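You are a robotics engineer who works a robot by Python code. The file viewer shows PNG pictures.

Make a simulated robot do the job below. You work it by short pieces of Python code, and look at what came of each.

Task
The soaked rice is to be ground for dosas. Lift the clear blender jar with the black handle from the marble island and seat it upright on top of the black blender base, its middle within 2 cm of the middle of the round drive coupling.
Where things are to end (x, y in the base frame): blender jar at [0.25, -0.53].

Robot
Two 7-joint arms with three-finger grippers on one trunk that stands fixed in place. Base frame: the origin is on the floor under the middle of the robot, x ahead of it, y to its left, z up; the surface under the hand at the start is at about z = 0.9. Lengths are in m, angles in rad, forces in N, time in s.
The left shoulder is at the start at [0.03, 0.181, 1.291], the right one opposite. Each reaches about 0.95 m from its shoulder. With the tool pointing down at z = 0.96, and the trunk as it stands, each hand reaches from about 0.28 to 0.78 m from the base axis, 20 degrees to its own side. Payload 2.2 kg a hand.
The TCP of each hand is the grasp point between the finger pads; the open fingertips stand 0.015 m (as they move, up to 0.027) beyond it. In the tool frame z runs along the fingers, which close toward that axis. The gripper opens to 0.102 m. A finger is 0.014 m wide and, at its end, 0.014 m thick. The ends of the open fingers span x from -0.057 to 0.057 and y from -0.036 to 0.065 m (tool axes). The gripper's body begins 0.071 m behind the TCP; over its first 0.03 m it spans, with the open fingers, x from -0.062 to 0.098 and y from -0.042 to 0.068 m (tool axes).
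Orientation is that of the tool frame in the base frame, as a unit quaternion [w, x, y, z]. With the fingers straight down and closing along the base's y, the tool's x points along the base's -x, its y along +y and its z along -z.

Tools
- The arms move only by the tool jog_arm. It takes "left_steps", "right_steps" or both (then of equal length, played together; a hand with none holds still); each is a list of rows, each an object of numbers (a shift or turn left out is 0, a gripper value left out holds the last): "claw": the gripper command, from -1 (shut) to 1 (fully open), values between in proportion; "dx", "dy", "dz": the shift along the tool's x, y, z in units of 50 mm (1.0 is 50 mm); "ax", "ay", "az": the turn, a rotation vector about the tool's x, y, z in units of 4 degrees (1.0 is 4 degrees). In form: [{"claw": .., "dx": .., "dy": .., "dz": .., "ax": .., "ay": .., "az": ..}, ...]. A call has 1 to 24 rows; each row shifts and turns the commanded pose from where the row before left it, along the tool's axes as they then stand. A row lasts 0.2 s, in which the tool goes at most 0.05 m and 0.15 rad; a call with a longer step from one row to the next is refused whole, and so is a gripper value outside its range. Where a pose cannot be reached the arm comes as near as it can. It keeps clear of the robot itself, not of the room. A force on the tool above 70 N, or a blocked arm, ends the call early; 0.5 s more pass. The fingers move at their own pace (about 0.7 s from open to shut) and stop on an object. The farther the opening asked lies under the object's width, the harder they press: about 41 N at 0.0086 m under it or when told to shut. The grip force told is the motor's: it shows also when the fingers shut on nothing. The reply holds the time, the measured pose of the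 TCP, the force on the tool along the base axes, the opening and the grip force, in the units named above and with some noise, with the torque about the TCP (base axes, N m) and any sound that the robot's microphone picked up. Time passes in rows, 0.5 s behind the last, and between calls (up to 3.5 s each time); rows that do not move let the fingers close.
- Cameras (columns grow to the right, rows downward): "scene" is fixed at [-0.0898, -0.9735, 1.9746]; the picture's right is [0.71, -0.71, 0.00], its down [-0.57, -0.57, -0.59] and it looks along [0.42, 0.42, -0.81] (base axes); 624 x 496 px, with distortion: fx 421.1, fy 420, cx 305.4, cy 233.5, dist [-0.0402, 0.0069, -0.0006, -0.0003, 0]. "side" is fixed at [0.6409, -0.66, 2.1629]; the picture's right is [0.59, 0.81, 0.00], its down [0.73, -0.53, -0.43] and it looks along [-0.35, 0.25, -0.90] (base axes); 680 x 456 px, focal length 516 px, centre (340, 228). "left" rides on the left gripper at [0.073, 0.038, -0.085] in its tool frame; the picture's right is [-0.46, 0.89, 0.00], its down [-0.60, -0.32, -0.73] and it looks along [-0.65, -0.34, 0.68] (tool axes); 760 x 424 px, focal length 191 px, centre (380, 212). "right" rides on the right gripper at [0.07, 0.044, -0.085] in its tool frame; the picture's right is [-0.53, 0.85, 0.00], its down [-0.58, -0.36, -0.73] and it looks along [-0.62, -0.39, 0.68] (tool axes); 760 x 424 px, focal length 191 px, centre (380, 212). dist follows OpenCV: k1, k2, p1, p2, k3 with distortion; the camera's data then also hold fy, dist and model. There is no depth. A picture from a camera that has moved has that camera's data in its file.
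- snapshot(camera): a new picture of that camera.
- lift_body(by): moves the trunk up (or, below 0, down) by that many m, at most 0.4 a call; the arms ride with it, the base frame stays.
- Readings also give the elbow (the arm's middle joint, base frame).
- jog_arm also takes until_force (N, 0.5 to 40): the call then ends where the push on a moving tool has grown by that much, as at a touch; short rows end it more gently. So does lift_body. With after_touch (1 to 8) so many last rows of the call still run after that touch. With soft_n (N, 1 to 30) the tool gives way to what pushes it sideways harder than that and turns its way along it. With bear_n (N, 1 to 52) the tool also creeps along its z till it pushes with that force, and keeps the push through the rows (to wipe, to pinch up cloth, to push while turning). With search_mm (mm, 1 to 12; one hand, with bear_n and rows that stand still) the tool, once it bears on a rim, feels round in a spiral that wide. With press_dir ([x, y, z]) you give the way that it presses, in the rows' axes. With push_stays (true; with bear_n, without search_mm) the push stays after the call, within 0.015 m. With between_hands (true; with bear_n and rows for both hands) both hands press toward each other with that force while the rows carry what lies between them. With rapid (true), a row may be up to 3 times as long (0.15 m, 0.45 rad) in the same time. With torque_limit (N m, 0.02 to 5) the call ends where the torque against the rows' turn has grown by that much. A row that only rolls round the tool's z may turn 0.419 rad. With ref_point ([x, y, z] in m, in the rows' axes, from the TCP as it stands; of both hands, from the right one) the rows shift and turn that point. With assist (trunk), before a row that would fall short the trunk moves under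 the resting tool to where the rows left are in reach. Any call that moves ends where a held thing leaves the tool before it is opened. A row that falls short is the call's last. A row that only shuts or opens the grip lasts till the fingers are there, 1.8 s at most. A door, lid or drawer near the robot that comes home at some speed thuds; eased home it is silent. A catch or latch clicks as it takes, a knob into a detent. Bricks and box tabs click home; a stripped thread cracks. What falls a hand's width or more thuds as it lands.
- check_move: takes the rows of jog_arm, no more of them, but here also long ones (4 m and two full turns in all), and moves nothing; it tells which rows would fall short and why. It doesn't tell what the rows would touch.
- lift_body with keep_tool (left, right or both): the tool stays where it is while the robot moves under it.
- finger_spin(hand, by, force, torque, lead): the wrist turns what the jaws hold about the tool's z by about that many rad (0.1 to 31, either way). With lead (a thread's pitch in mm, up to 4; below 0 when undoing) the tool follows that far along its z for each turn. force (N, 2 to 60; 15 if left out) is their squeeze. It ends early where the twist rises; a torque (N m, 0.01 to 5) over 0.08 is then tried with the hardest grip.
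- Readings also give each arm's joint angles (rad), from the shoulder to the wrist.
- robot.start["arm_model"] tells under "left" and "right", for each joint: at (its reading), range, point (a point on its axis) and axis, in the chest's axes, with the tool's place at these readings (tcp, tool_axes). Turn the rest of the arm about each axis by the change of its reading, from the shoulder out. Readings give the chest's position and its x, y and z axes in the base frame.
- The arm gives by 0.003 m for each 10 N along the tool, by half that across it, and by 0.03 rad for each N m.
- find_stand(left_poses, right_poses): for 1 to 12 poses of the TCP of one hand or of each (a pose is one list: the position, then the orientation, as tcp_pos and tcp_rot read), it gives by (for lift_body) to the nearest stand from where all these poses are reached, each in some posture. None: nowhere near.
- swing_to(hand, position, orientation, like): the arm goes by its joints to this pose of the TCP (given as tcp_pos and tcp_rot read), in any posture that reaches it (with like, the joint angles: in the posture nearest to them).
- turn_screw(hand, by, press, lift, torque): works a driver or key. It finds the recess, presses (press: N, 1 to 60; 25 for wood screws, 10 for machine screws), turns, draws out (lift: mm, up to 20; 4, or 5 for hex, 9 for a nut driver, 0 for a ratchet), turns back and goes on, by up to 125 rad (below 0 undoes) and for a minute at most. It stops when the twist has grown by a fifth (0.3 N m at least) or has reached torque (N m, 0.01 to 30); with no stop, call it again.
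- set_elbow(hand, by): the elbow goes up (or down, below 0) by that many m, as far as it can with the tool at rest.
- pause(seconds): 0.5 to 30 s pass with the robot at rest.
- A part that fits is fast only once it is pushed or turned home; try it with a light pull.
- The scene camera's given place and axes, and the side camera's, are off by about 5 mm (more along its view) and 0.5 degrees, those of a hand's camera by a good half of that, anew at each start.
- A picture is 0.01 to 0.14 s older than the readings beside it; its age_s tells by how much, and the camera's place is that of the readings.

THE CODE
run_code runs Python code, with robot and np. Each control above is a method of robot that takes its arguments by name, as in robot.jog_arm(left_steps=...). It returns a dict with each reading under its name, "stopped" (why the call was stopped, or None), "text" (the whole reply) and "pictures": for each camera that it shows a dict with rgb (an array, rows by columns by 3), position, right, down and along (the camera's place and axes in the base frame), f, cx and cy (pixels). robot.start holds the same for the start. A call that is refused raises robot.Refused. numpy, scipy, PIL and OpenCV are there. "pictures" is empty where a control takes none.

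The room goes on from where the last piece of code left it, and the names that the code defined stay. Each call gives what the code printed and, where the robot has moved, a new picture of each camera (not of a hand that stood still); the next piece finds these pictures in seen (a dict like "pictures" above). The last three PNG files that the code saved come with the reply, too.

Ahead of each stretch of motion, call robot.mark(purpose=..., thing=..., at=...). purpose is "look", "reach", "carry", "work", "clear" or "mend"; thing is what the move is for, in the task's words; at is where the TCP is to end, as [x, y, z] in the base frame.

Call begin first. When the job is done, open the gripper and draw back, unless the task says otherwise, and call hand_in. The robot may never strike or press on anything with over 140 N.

Request:
begin()

```text
The code runs in /workdir/runs/start0.
clock: 0.0
left_tcp_pos: [0.5713, -0.0132, 1.3551]
left_tcp_rot: [0.0, -0.001, 1.0, 0.0]
left_contact_force: [0.2, 0.1, 0.4]
left_torque: [-0.03, -0.03, 0.03]
left_width: 0.0999
left_gripper_force: 0.2
left_joint angles: [-0.483, 0.738, -0.131, 1.241, -0.312, 1.464, 0.543]
left_elbow: [0.2625, 0.1604, 1.5885]
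right_tcp_pos: [0.1652, -0.5885, 1.3449]
right_tcp_rot: [-0.001, 0.0, 1.0, 0.001]
right_contact_force: [-0.6, 1.0, 0.2]
right_torque: [0.01, -0.01, 0.0]
right_width: 0.0996
right_gripper_force: 0.0
right_joint angles: [1.131, -0.321, 0.255, 1.63, -0.154, 1.26, -1.107]
right_elbow: [0.0146, -0.2786, 1.6465]
trunk travel left (down, up): [-0.375, 0.165]
chest position: [0.0025, -0.0021, 1.2886]
chest axes: [[1.0, 0.0, -0.0022], [0.0, 1.0, 0.0016], [0.0022, -0.0016, 1.0]]
at 0 s; pictures: scene, right, left, side
```

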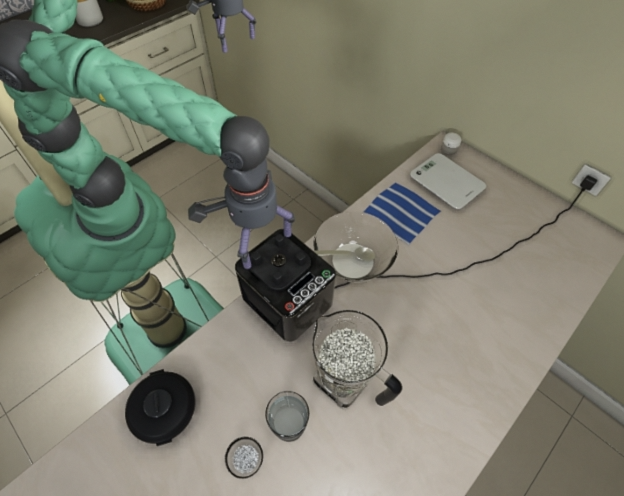

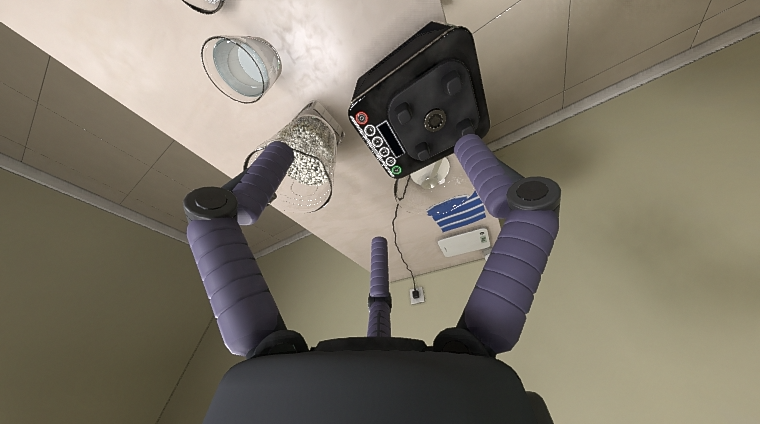

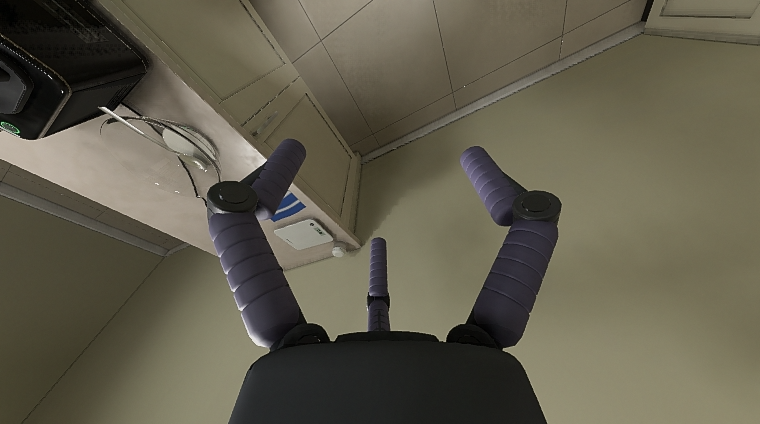

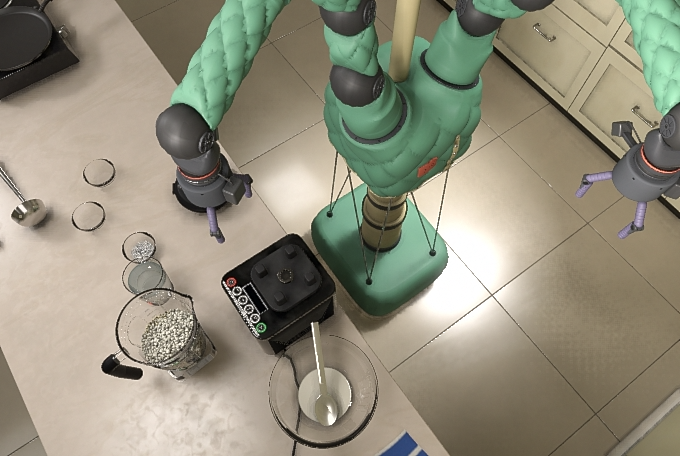

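```python
import numpy as np, cv2
from PIL import Image
P=robot.start['pictures']
for k,v in P.items():
    print(k,{a:(b if a!='rgb' else b.shape) for a,b in v.items()})
print({k:v for k,v in robot.start.items() if k not in('pictures',)})
def crop(p,box,s,name):
    im=Image.fromarray(p['rgb']).crop(box); im=im.resize((im.width*s,im.height*s),Image.LANCZOS); im.save(name)
crop(P['scene'],(220,200,420,430),5,'a.png')
crop(P['side'],(85,210,355,410),5,'b.png')
crop(P['right'],(200,0,520,230),4,'c.png')
```

```text
scene {'position': array([-0.0898, -0.9735,  1.9746]), 'right': array([ 0.7091, -0.7051,  0.    ]), 'down': array([-0.5691, -0.5722, -0.5905]), 'along': array([ 0.4164,  0.4187, -0.807 ]), 'f': 421.1, 'cx': 305.4, 'cy': 233.5, 'fy': 420.0, 'dist': array([-0.0402,  0.0069, -0.0006, -0.0003,  0.    ]), 'model': 'radial', 'age_s': 0.046, 'rgb': (496, 624, 3)}
right {'position': array([ 0.0962, -0.5443,  1.4315]), 'right': array([ 5.350e-01,  8.448e-01, -8.000e-04]), 'down': array([ 0.5775, -0.3649,  0.7303]), 'along': array([ 0.6167, -0.3911, -0.6832]), 'f': 191.2, 'cx': 380.0, 'cy': 212.0, 'age_s': 0.044, 'rgb': (424, 760, 3)}
left {'position': array([0.4976, 0.026 , 1.4399]), 'right': array([0.4633, 0.8862, 0.0015]), 'down': array([ 0.6055, -0.3178,  0.7297]), 'along': array([ 0.6472, -0.3371, -0.6837]), 'f': 191.2, 'cx': 380.0, 'cy': 212.0, 'age_s': 0.047, 'rgb': (424, 760, 3)}
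side {'position': array([ 0.6409, -0.66  ,  2.1629]), 'right': array([0.5855, 0.8107, 0.    ]), 'down': array([ 0.7317, -0.5284, -0.4305]), 'along': array([-0.349 ,  0.252 , -0.9026]), 'f': 516.0, 'cx': 340.0, 'cy': 228.0, 'age_s': 0.054, 'rgb': (456, 680, 3)}
{'stopped': None, 'text': 'clock: 0.0\nleft_tcp_pos: [0.5713, -0.0132, 1.3551]\nleft_tcp_rot: [0.0, -0.001, 1.0, 0.0]\nleft_contact_force: [0.2, 0.1, 0.4]\nleft_torque: [-0.03, -0.03, 0.03]\nleft_width: 0.0999\nleft_gripper_force: 0.2\nleft_joint angles: [-0.483, 0.738, -0.131, 1.241, -0.312, 1.464, 0.543]\nleft_elbow: [0.2625, 0.1604, 1.5885]\nright_tcp_pos: [0.1652, -0.5885, 1.3449]\nright_tcp_rot: [-0.001, 0.0, 1.0, 0.001]\nright_contact_force: [-0.6, 1.0, 0.2]\nright_torque: [0.01, -0.01, 0.0]\nright_width: 0.0996\nright_gripper_force: 0.0\nright_joint angles: [1.131, -0.321, 0.255, 1.63, -0.154, 1.26, -1.107]\nright_elbow: [0.0146, -0.2786, 1.6465]\ntrunk travel left (down, up): [-0.375, 0.165]\nchest position: [0.0025, -0.0021, 1.2886]\nchest axes: [[1.0, 0.0, -0.0022], [0.0, 1.0, 0.0016], [0.0022, -0.0016, 1.0]]', 'clock': 0.0, 'left_tcp_pos': [0.5713, -0.0132, 1.3551], 'left_tcp_rot': [0.0, -0.001, 1.0, 0.0], 'left_contact_force': [0.2, 0.1, 0.4], 'left_torque': [-0.03, -0.03, 0.03], 'left_width': 0.0999, 'left_gripper_force': 0.2, 'left_joint angles': [-0.483, 0.738, -0.131, 1.241, -0.312, 1.464, 0.543], 'left_elbow': [0.2625, 0.1604, 1.5885], 'right_tcp_pos': [0.1652, -0.5885, 1.3449], 'right_tcp_rot': [-0.001, 0.0, 1.0, 0.001], 'right_contact_force': [-0.6, 1.0, 0.2], 'right_torque': [0.01, -0.01, 0.0], 'right_width': 0.0996, 'right_gripper_force': 0.0, 'right_joint angles': [1.131, -0.321, 0.255, 1.63, -0.154, 1.26, -1.107], 'right_elbow': [0.0146, -0.2786, 1.6465], 'trunk travel left (down, up)': [-0.375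, 0.165], 'chest position': [0.0025, -0.0021, 1.2886], 'chest axes': [[1.0, 0.0, -0.0022], [0.0, 1.0, 0.0016], [0.0022, -0.0016, 1.0]], 'arm_model': {'left': {'at': [-0.48258, 0.73897, -0.13125, 1.24145, -0.31172, 1.46416, 0.5428], 'range': [[-2.25147, 2.25147], [-1.46608, 2.05949], [-0.45379, 1.65806], [0.03491, 2.56563], [-2.86234, 2.86234], [-2.00713, 2.00713], [-3.00197, 3.00197]], 'point': [[0.0275, 0.1256, -0.1561], [0.0271, 0.1833, 0.0011], [0.1385, 0.176, 0.1514], [0.2605, 0.1613, 0.2977], [0.3639, 0.1125, 0.3224], [0.5641, -0.0082, 0.2983], [0.5644, -0.0082, 0.2283]], 'axis': [[-0.0021, 0.3444, 0.9388], [0.4648, 0.8316, -0.304], [0.4648, 0.8316, -0.304], [0.4648, 0.8316, -0.304], [-0.8519, 0.5135, 0.1024], [0.5164, 0.8564, 0.0012], [-0.0041, 0.0011, 1.0]], 'slides': [False, False, False, False, False, False, False], 'tcp': [0.565, -0.0084, 0.0698], 'tool_axes': [[-1.0, -0.0002, -0.0041], [-0.0001, 1.0, -0.0011], [0.0041, -0.0011, -1.0]]}, 'right': {'at': [1.13045, -0.32062, 0.25464, 1.62996, -0.15324, 1.26083, -1.10724], 'range': [[-2.25147, 2.25147], [-1.46608, 2.05949], [-0.45379, 1.65806], [0.03491, 2.56563], [-2.86234, 2.86234], [-2.00713, 2.00713], [-3.00197, 3.00197]], 'point': [[0.0275, -0.122, -0.1558], [0.0271, -0.1792, 0.0017], [0.0016, -0.1897, 0.1868], [0.0121, -0.2761, 0.3569], [0.0591, -0.3832, 0.3593], [0.1595, -0.5835, 0.2884], [0.1597, -0.5837, 0.2184]], 'axis': [[0.0021, 0.3414, -0.9399], [0.9043, 0.4006, 0.1475], [0.9043, 0.4006, 0.1475], [0.9043, 0.4006, 0.1475], [0.4269, -0.8525, -0.3017], [0.8945, 0.4472, 0.002], [0.0033, -0.0022, -1.0]], 'slides': [False, False, False, False, False, False, False], 'tcp': [0.1602, -0.584, 0.0599], 'tool_axes': [[-1.0, 0.0, -0.0033], [0.0, 1.0, -0.0022], [0.0033, -0.0022, -1.0]]}}}
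at 0 s; pictures: a.png, b.png, c.png
```

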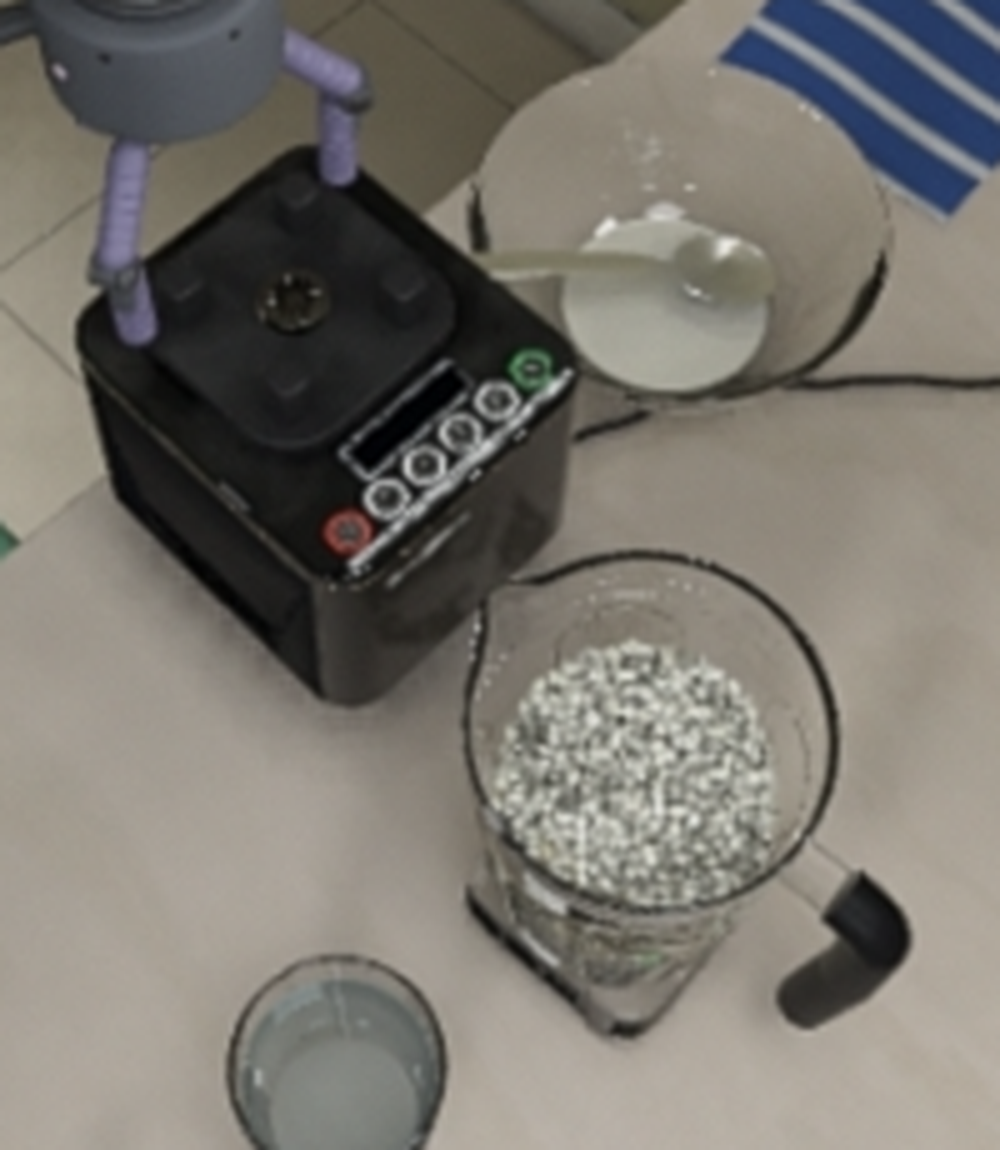

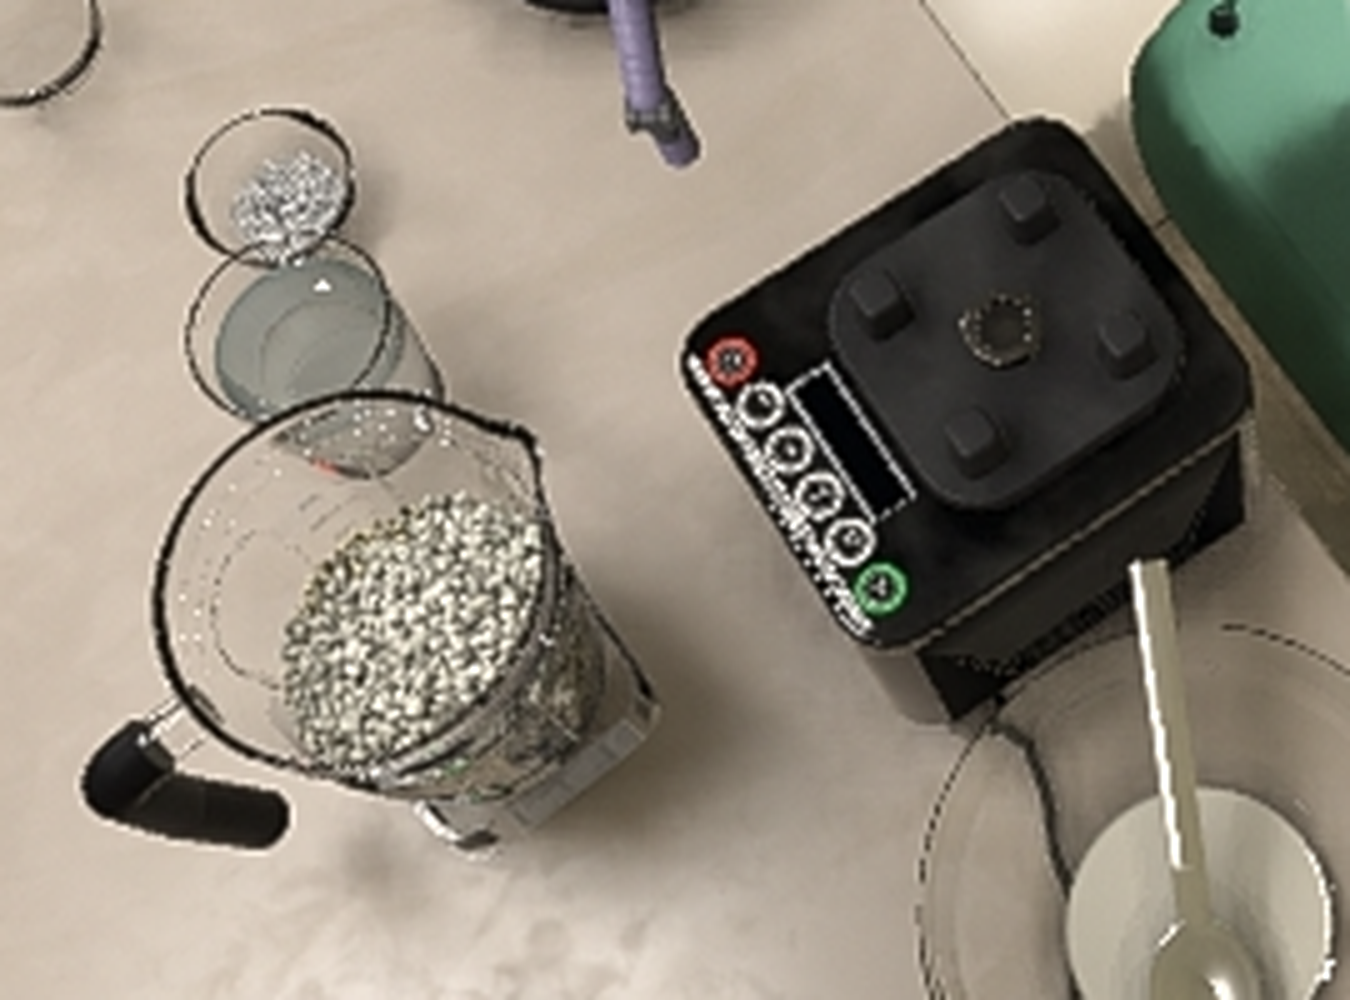

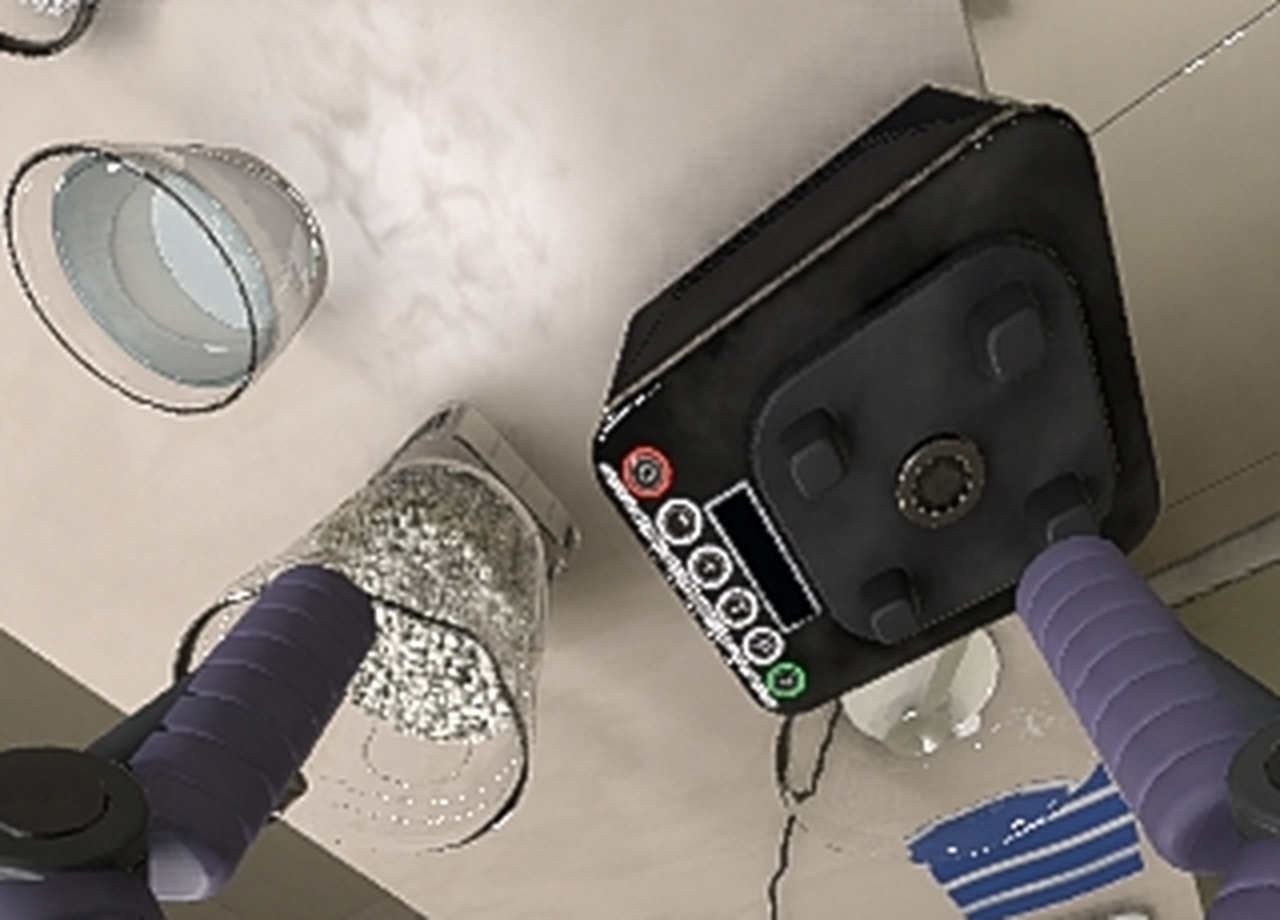

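```python
def ray(p,uv):
    K=np.array([[p['f'],0,p['cx']],[0,p.get('fy',p['f']),p['cy']],[0,0,1.]])
    d=p.get('dist',np.zeros(5))
    n=cv2.undistortPoints(np.array([[uv]],float),K,np.array(d,float))[0,0]
    r=n[0]*p['right']+n[1]*p['down']+p['along']
    return np.array(p['position']),r/np.linalg.norm(r)
def proj(p,X):
    X=np.atleast_2d(X)-p['position']
    c=np.stack([X@p['right'],X@p['down'],X@p['along']],1)
    K=np.array([[p['f'],0,p['cx']],[0,p.get('fy',p['f']),p['cy']],[0,0,1.]])
    return cv2.projectPoints(c,np.zeros(3),np.zeros(3),K,np.array(p.get('dist',np.zeros(5)),float))[0][:,0]
def tri(obs):
    A=np.zeros((3,3));b=np.zeros(3)
    R=[ray(p,uv) for p,uv in obs]
    for o,r in R:
        M=np.eye(3)-np.outer(r,r);A+=M;b+=M@o
    X=np.linalg.solve(A,b)
    return X.round(4),[round(float(np.linalg.norm(np.cross(X-o,r))),4) for o,r in R]
def onz(p,uv,z):
    o,r=ray(p,uv);return (o+r*(z-o[2])/r[2]).round(4)
sc=lambda x,y:(P['scene'],(220+(x+.5)/5-.5,200+(y+.5)/5-.5))
si=lambda x,y:(P['side'],(85+(x+.5)/5-.5,210+(y+.5)/5-.5))
ri=lambda x,y:(P['right'],(200+(x+.5)/4-.5,(y+.5)/4-.5))
print('coupling',tri([sc(293,300),si(1000,328),ri(940,483)]))
print('red',tri([sc(347,532),si(732,360),ri(646,472)]))
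print('green',tri([sc(531,369),si(880,588),ri(786,680)]))
print('peg red',tri([sc(287,385),si(875,297),ri(817,467)]))
print('peg green',tri([sc(405,282),si(972,436),ri(893,620)]))
print('peg back1',tri([sc(184,284),si(1022,200),ri(1013,345)]))
print('peg back2',tri([sc(297,192),si(1122,335)]))
print('spout',tri([sc(492,588),si(530,432)]))
print('handle bottom',tri([sc(803,1003),si(268,820)]))
print('handle top',tri([sc(868,915),si(118,775)]))
print('handle top edge',tri([sc(843,893),si(148,745)]))
crop(P['scene'],(300,300,420,420),9,'a.png')
crop(P['side'],(90,280,230,390),9,'b.png')
crop(P['right'],(230,85,360,220),8,'c.png')
```

```text
coupling (array([ 0.2536, -0.5327,  1.106 ]), [0.0015, 0.0035, 0.0042])
red (array([ 0.1904, -0.6357,  1.0917]), [0.0019, 0.0053, 0.0056])
green (array([ 0.3146, -0.6362,  1.0907]), [0.0017, 0.0044, 0.0054])
peg red (array([ 0.215 , -0.5712,  1.1197]), [0.0011, 0.0045, 0.004])
peg green (array([ 0.2925, -0.5714,  1.1218]), [0.0018, 0.0044, 0.0053])
peg back1 (array([ 0.2158, -0.495 ,  1.1207]), [0.0026, 0.0045, 0.0041])
peg back2 (array([ 0.2936, -0.4921,  1.1209]), [0.0019, 0.0019])
spout (array([ 0.1974, -0.7182,  1.1513]), [0.0033, 0.0033])
handle bottom (array([ 0.2113, -0.9105,  0.9762]), [0.0025, 0.0025])
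handle top (array([ 0.2129, -0.9182,  1.1226]), [0.0002, 0.0002])
handle top edge (array([ 0.2109, -0.9042,  1.1258]), [0.0019, 0.0019])
at 0 s; pictures: a.png, b.png, c.png
```

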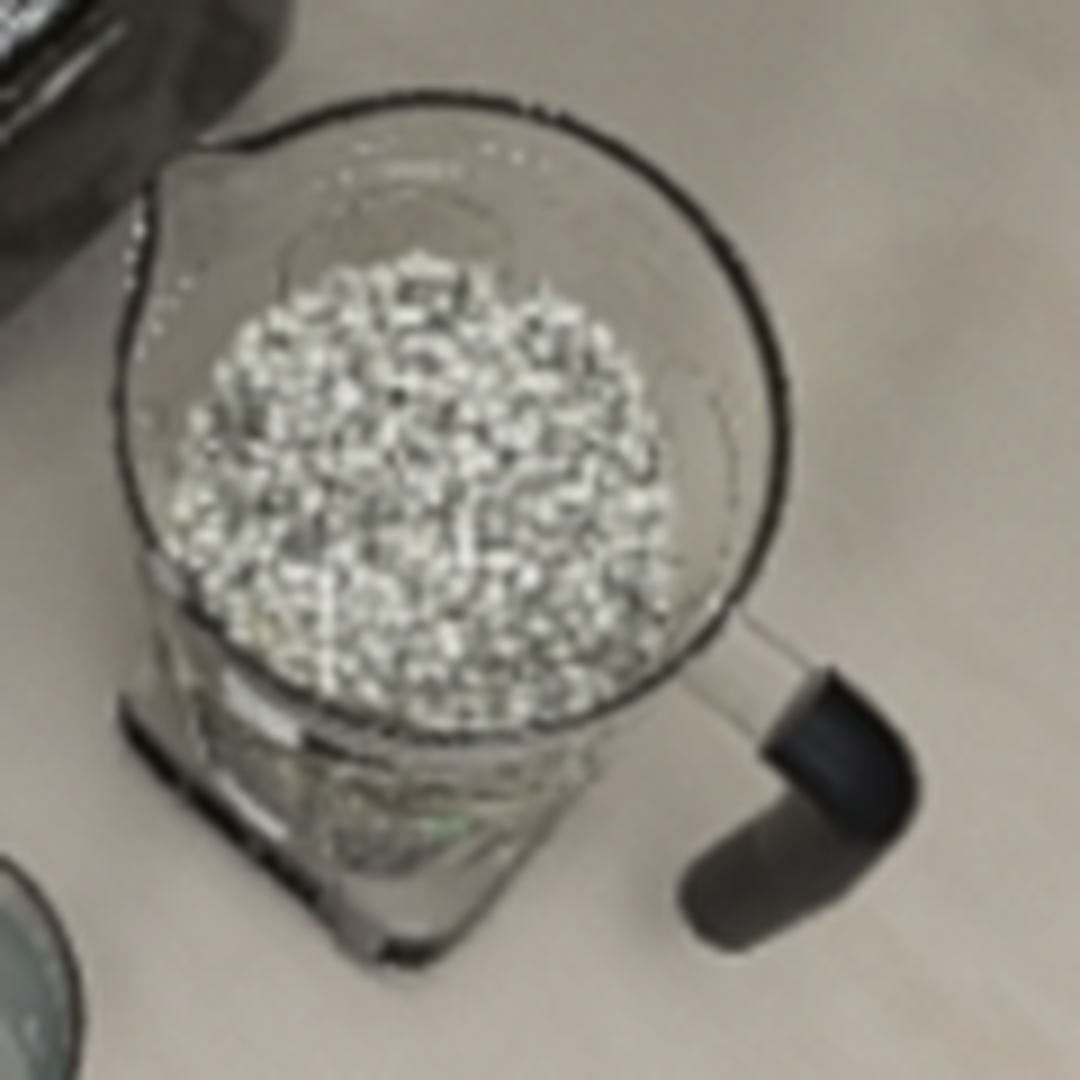

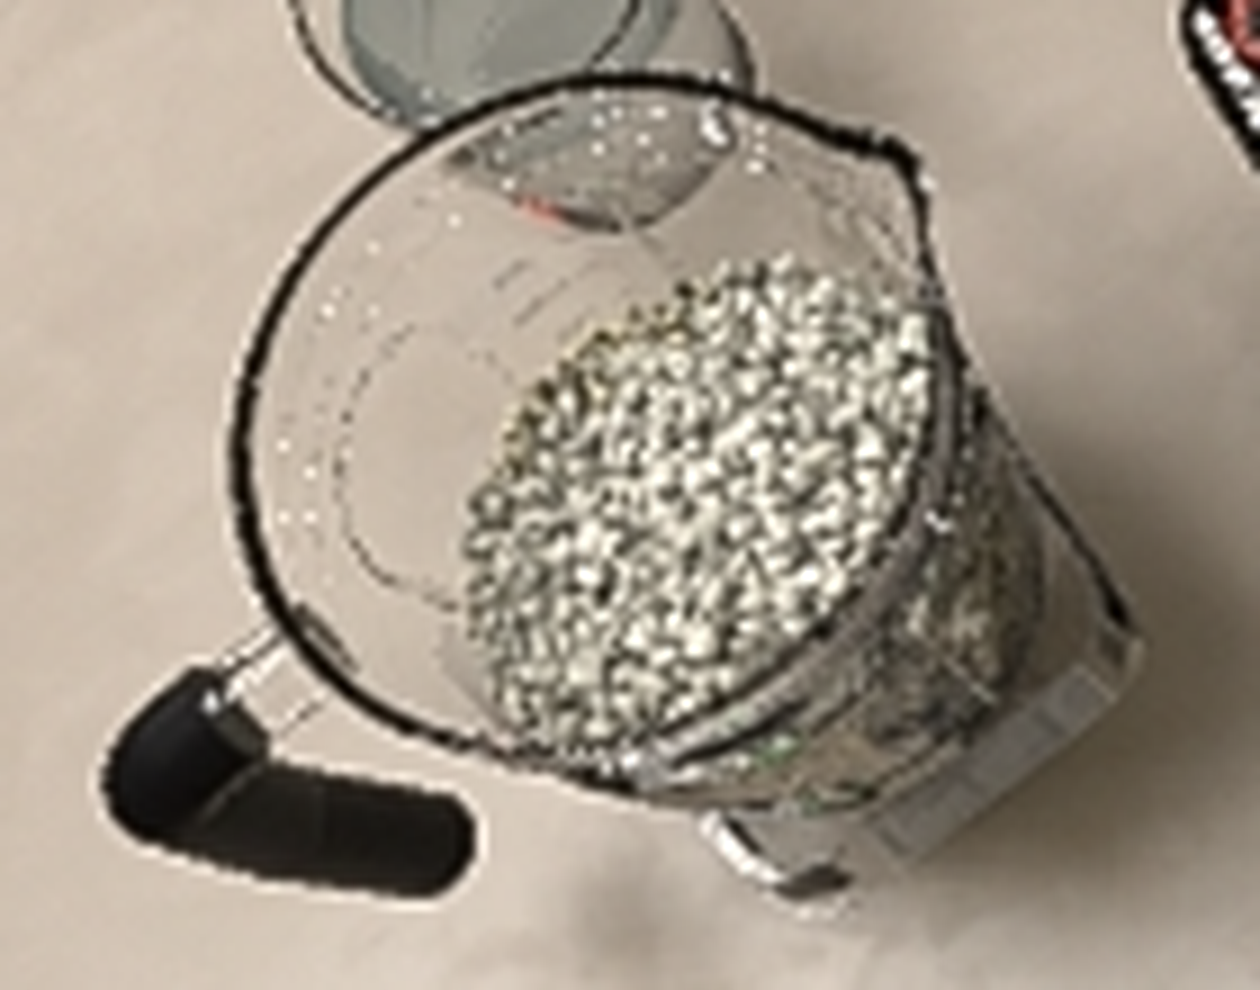

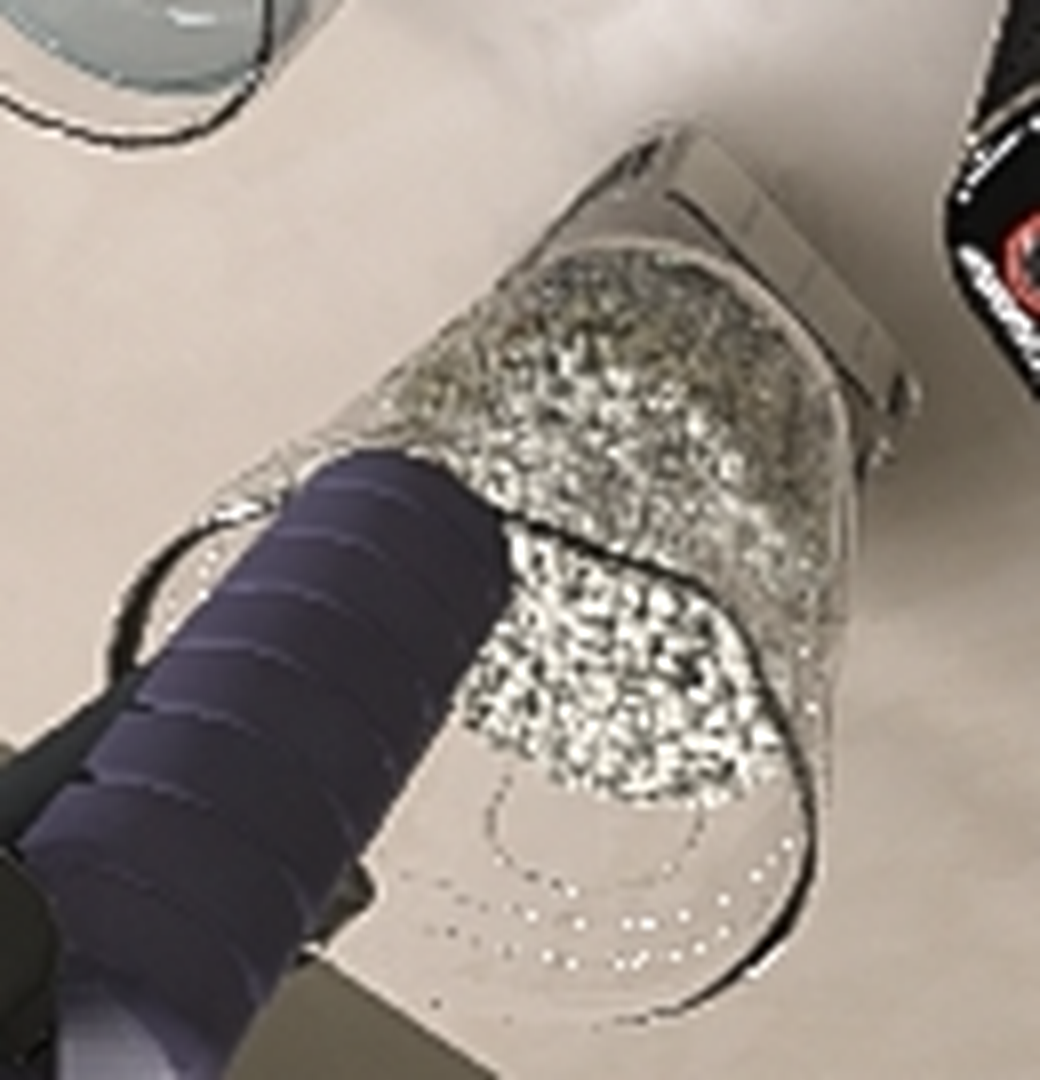

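```python
from scipy.spatial.transform import Rotation as Rot
def q2R(q): return Rot.from_quat([q[1],q[2],q[3],q[0]]).as_matrix()
def R2q(R):
    q=Rot.from_matrix(R).as_quat(); return [float(q[3]),float(q[0]),float(q[1]),float(q[2])]
S=robot.start
def overlay(p,box,s,name,pts=(),lines=()):
    im=np.array(Image.fromarray(p['rgb']).crop(box).resize(((box[2]-box[0])*s,(box[3]-box[1])*s),Image.BICUBIC))
    f=lambda X:((proj(p,X)-np.array(box[:2])+.5)*s-.5)
    for L in lines:
        cv2.polylines(im,[np.round(f(np.array(L))).astype(np.int32)],False,(0,255,255),1,cv2.LINE_AA)
    for X in pts:
        u=f(np.array(X))[0]; cv2.circle(im,(int(round(u[0])),int(round(u[1]))),3,(255,0,0),-1)
    Image.fromarray(im).save(name)
def fing(pos,R,r=0.058):
    L=[]
    for a in (90,210,330):
        c=np.array([np.cos(np.radians(a)),np.sin(np.radians(a)),0])
        L.append([pos+R@(c*r+[0,0,0.015]),pos+R@(c*r+[0,0,0.008]),pos+R@(c*r+[0,0,-0.03])])
    return L
L=fing(np.array(S['right_tcp_pos']),q2R(S['right_tcp_rot']))+fing(np.array(S['left_tcp_pos']),q2R(S['left_tcp_rot']))
pts=[x for l in L for x in l]
overlay(P['scene'],(175,105,315,285),6,'a.png',pts,L)
overlay(P['side'],(145,100,275,255),7,'b.png',pts,L)
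overlay(P['right'],(160,100,600,424),3,'c.png',pts[:9],L[:3])
```

```text
at 0 s; pictures: a.png, b.png, c.png
```

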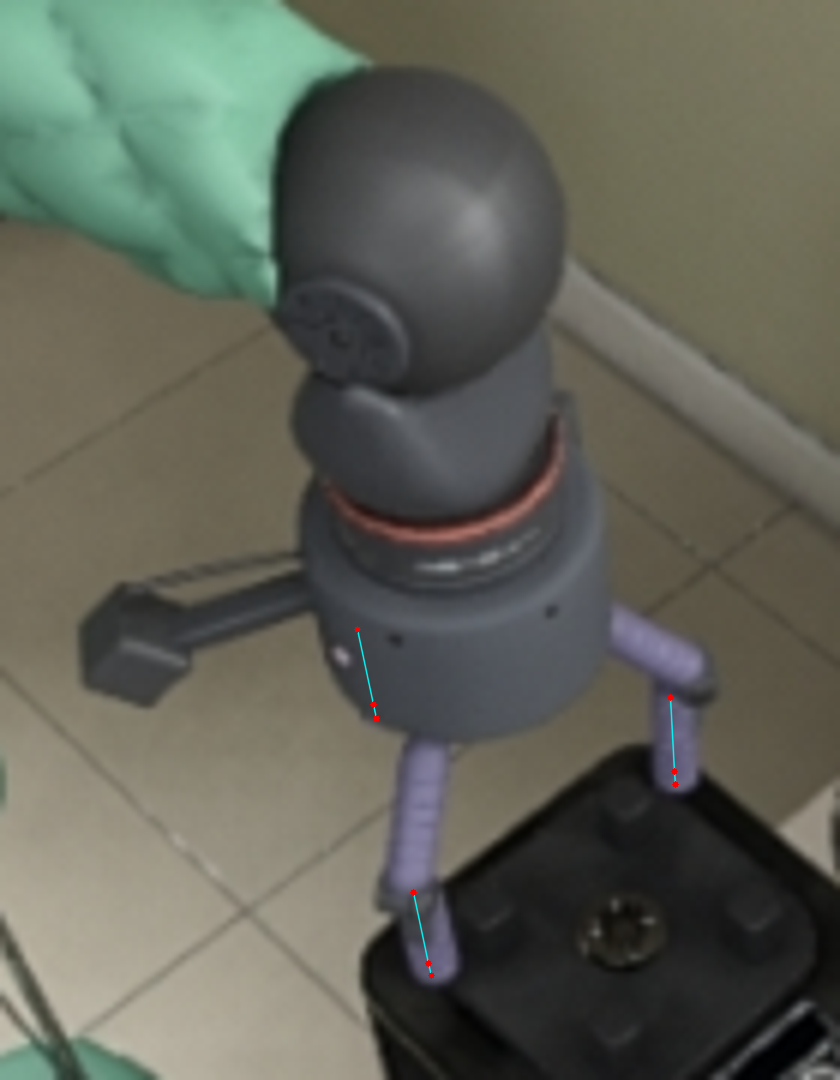

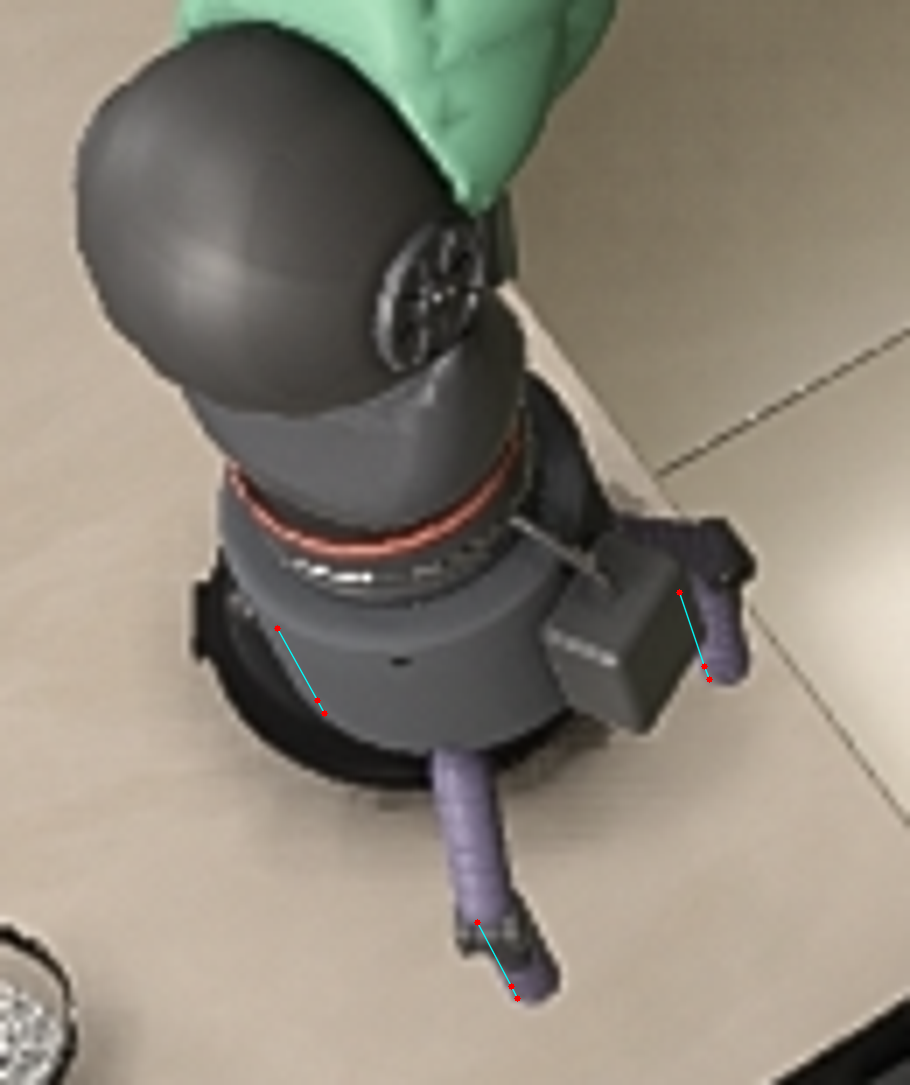

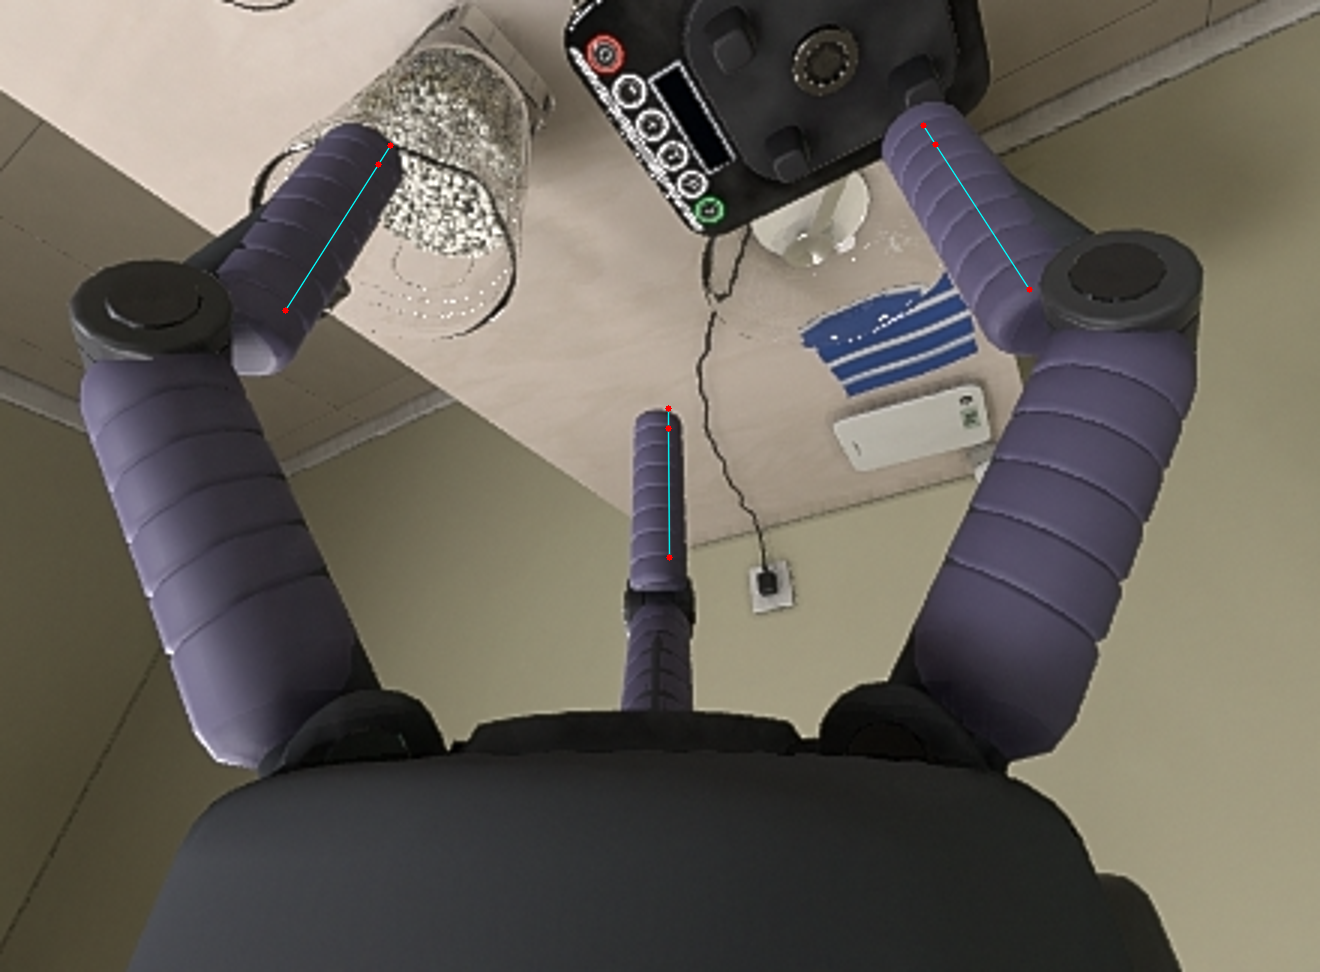

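```python
overlay(P['scene'],(180,0,280,70),10,'a.png',pts,L)
overlay(P['side'],(565,110,680,250),8,'b.png',pts,L)
overlay(P['left'],(160,100,600,424),3,'c.png',pts[9:],L[3:])
```

```text
at 0 s; pictures: a.png, b.png, c.png
```

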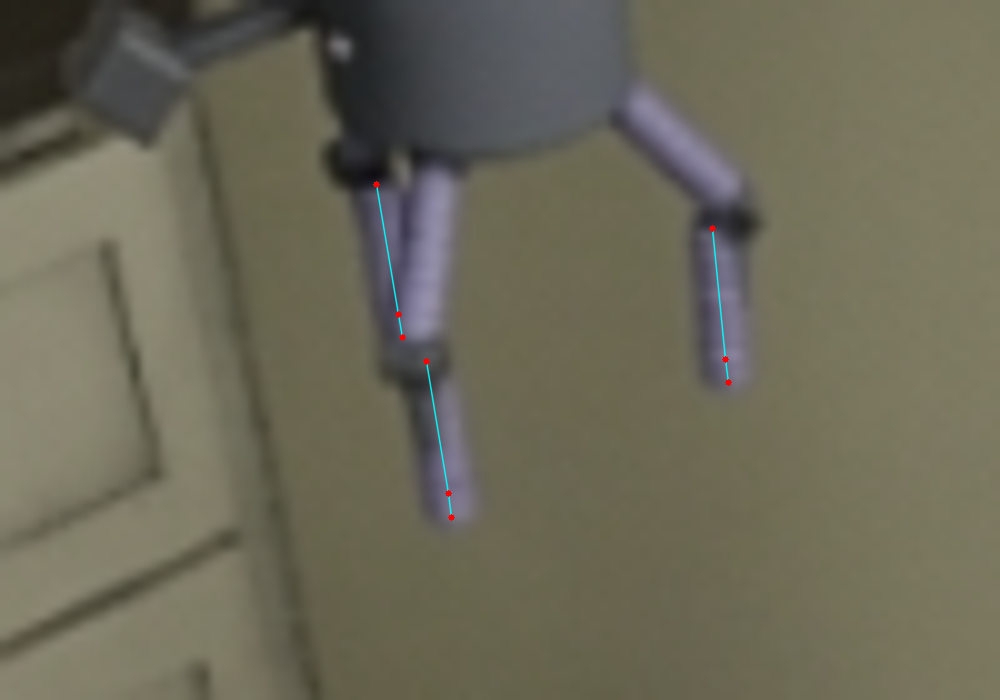

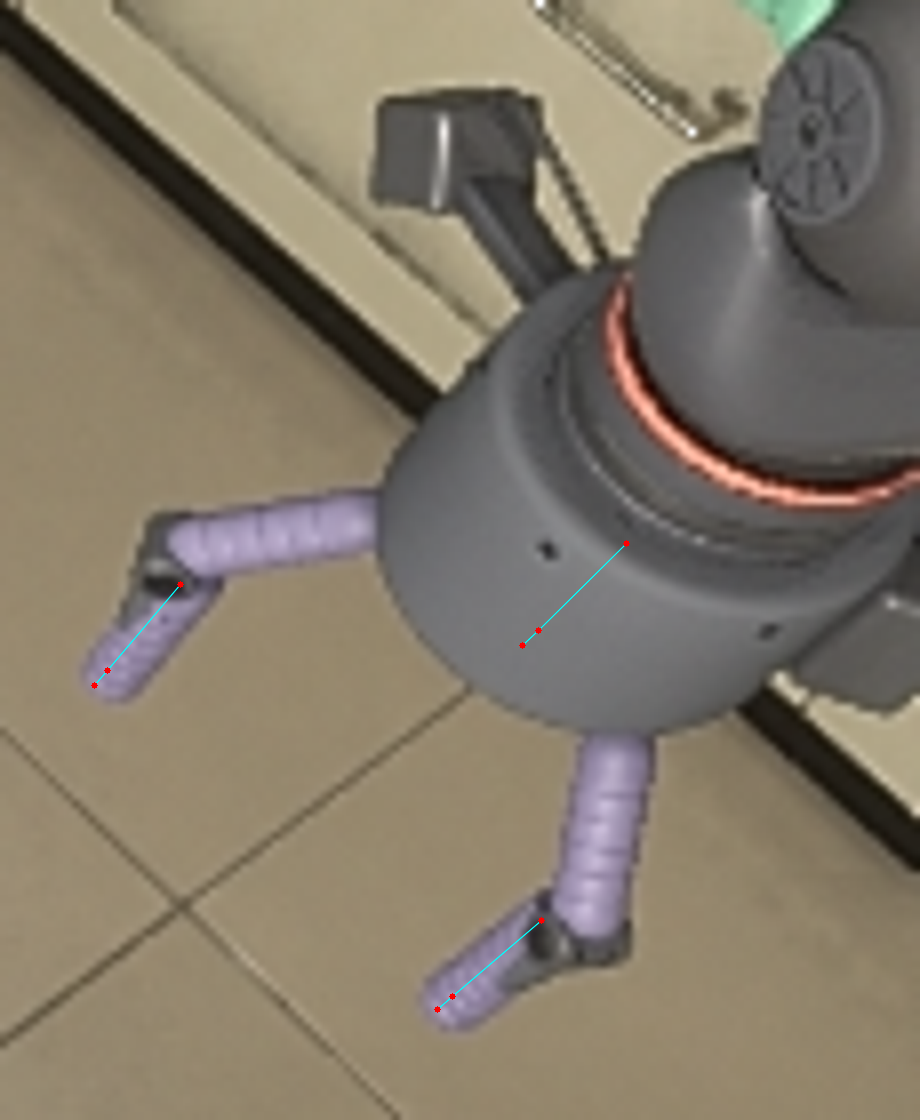

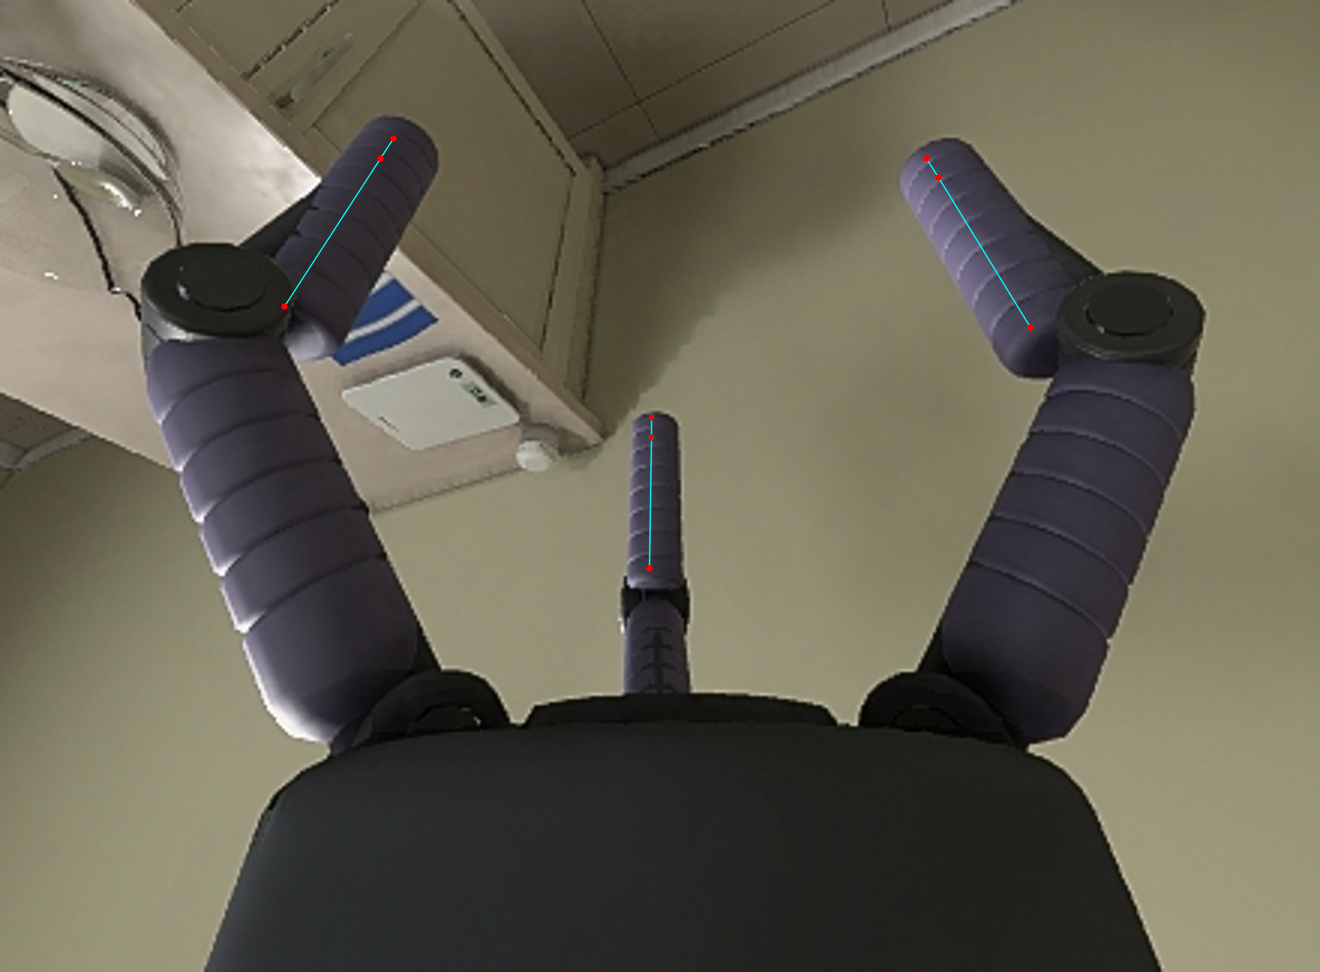

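```python
crop(P['scene'],(350,120,624,260),5,'d.png')
crop(P['right'],(380,170,520,320),8,'e.png')
crop(P['scene'],(110,350,330,496),6,'f.png')
```

```text
at 0 s; pictures: d.png, e.png, f.png
```

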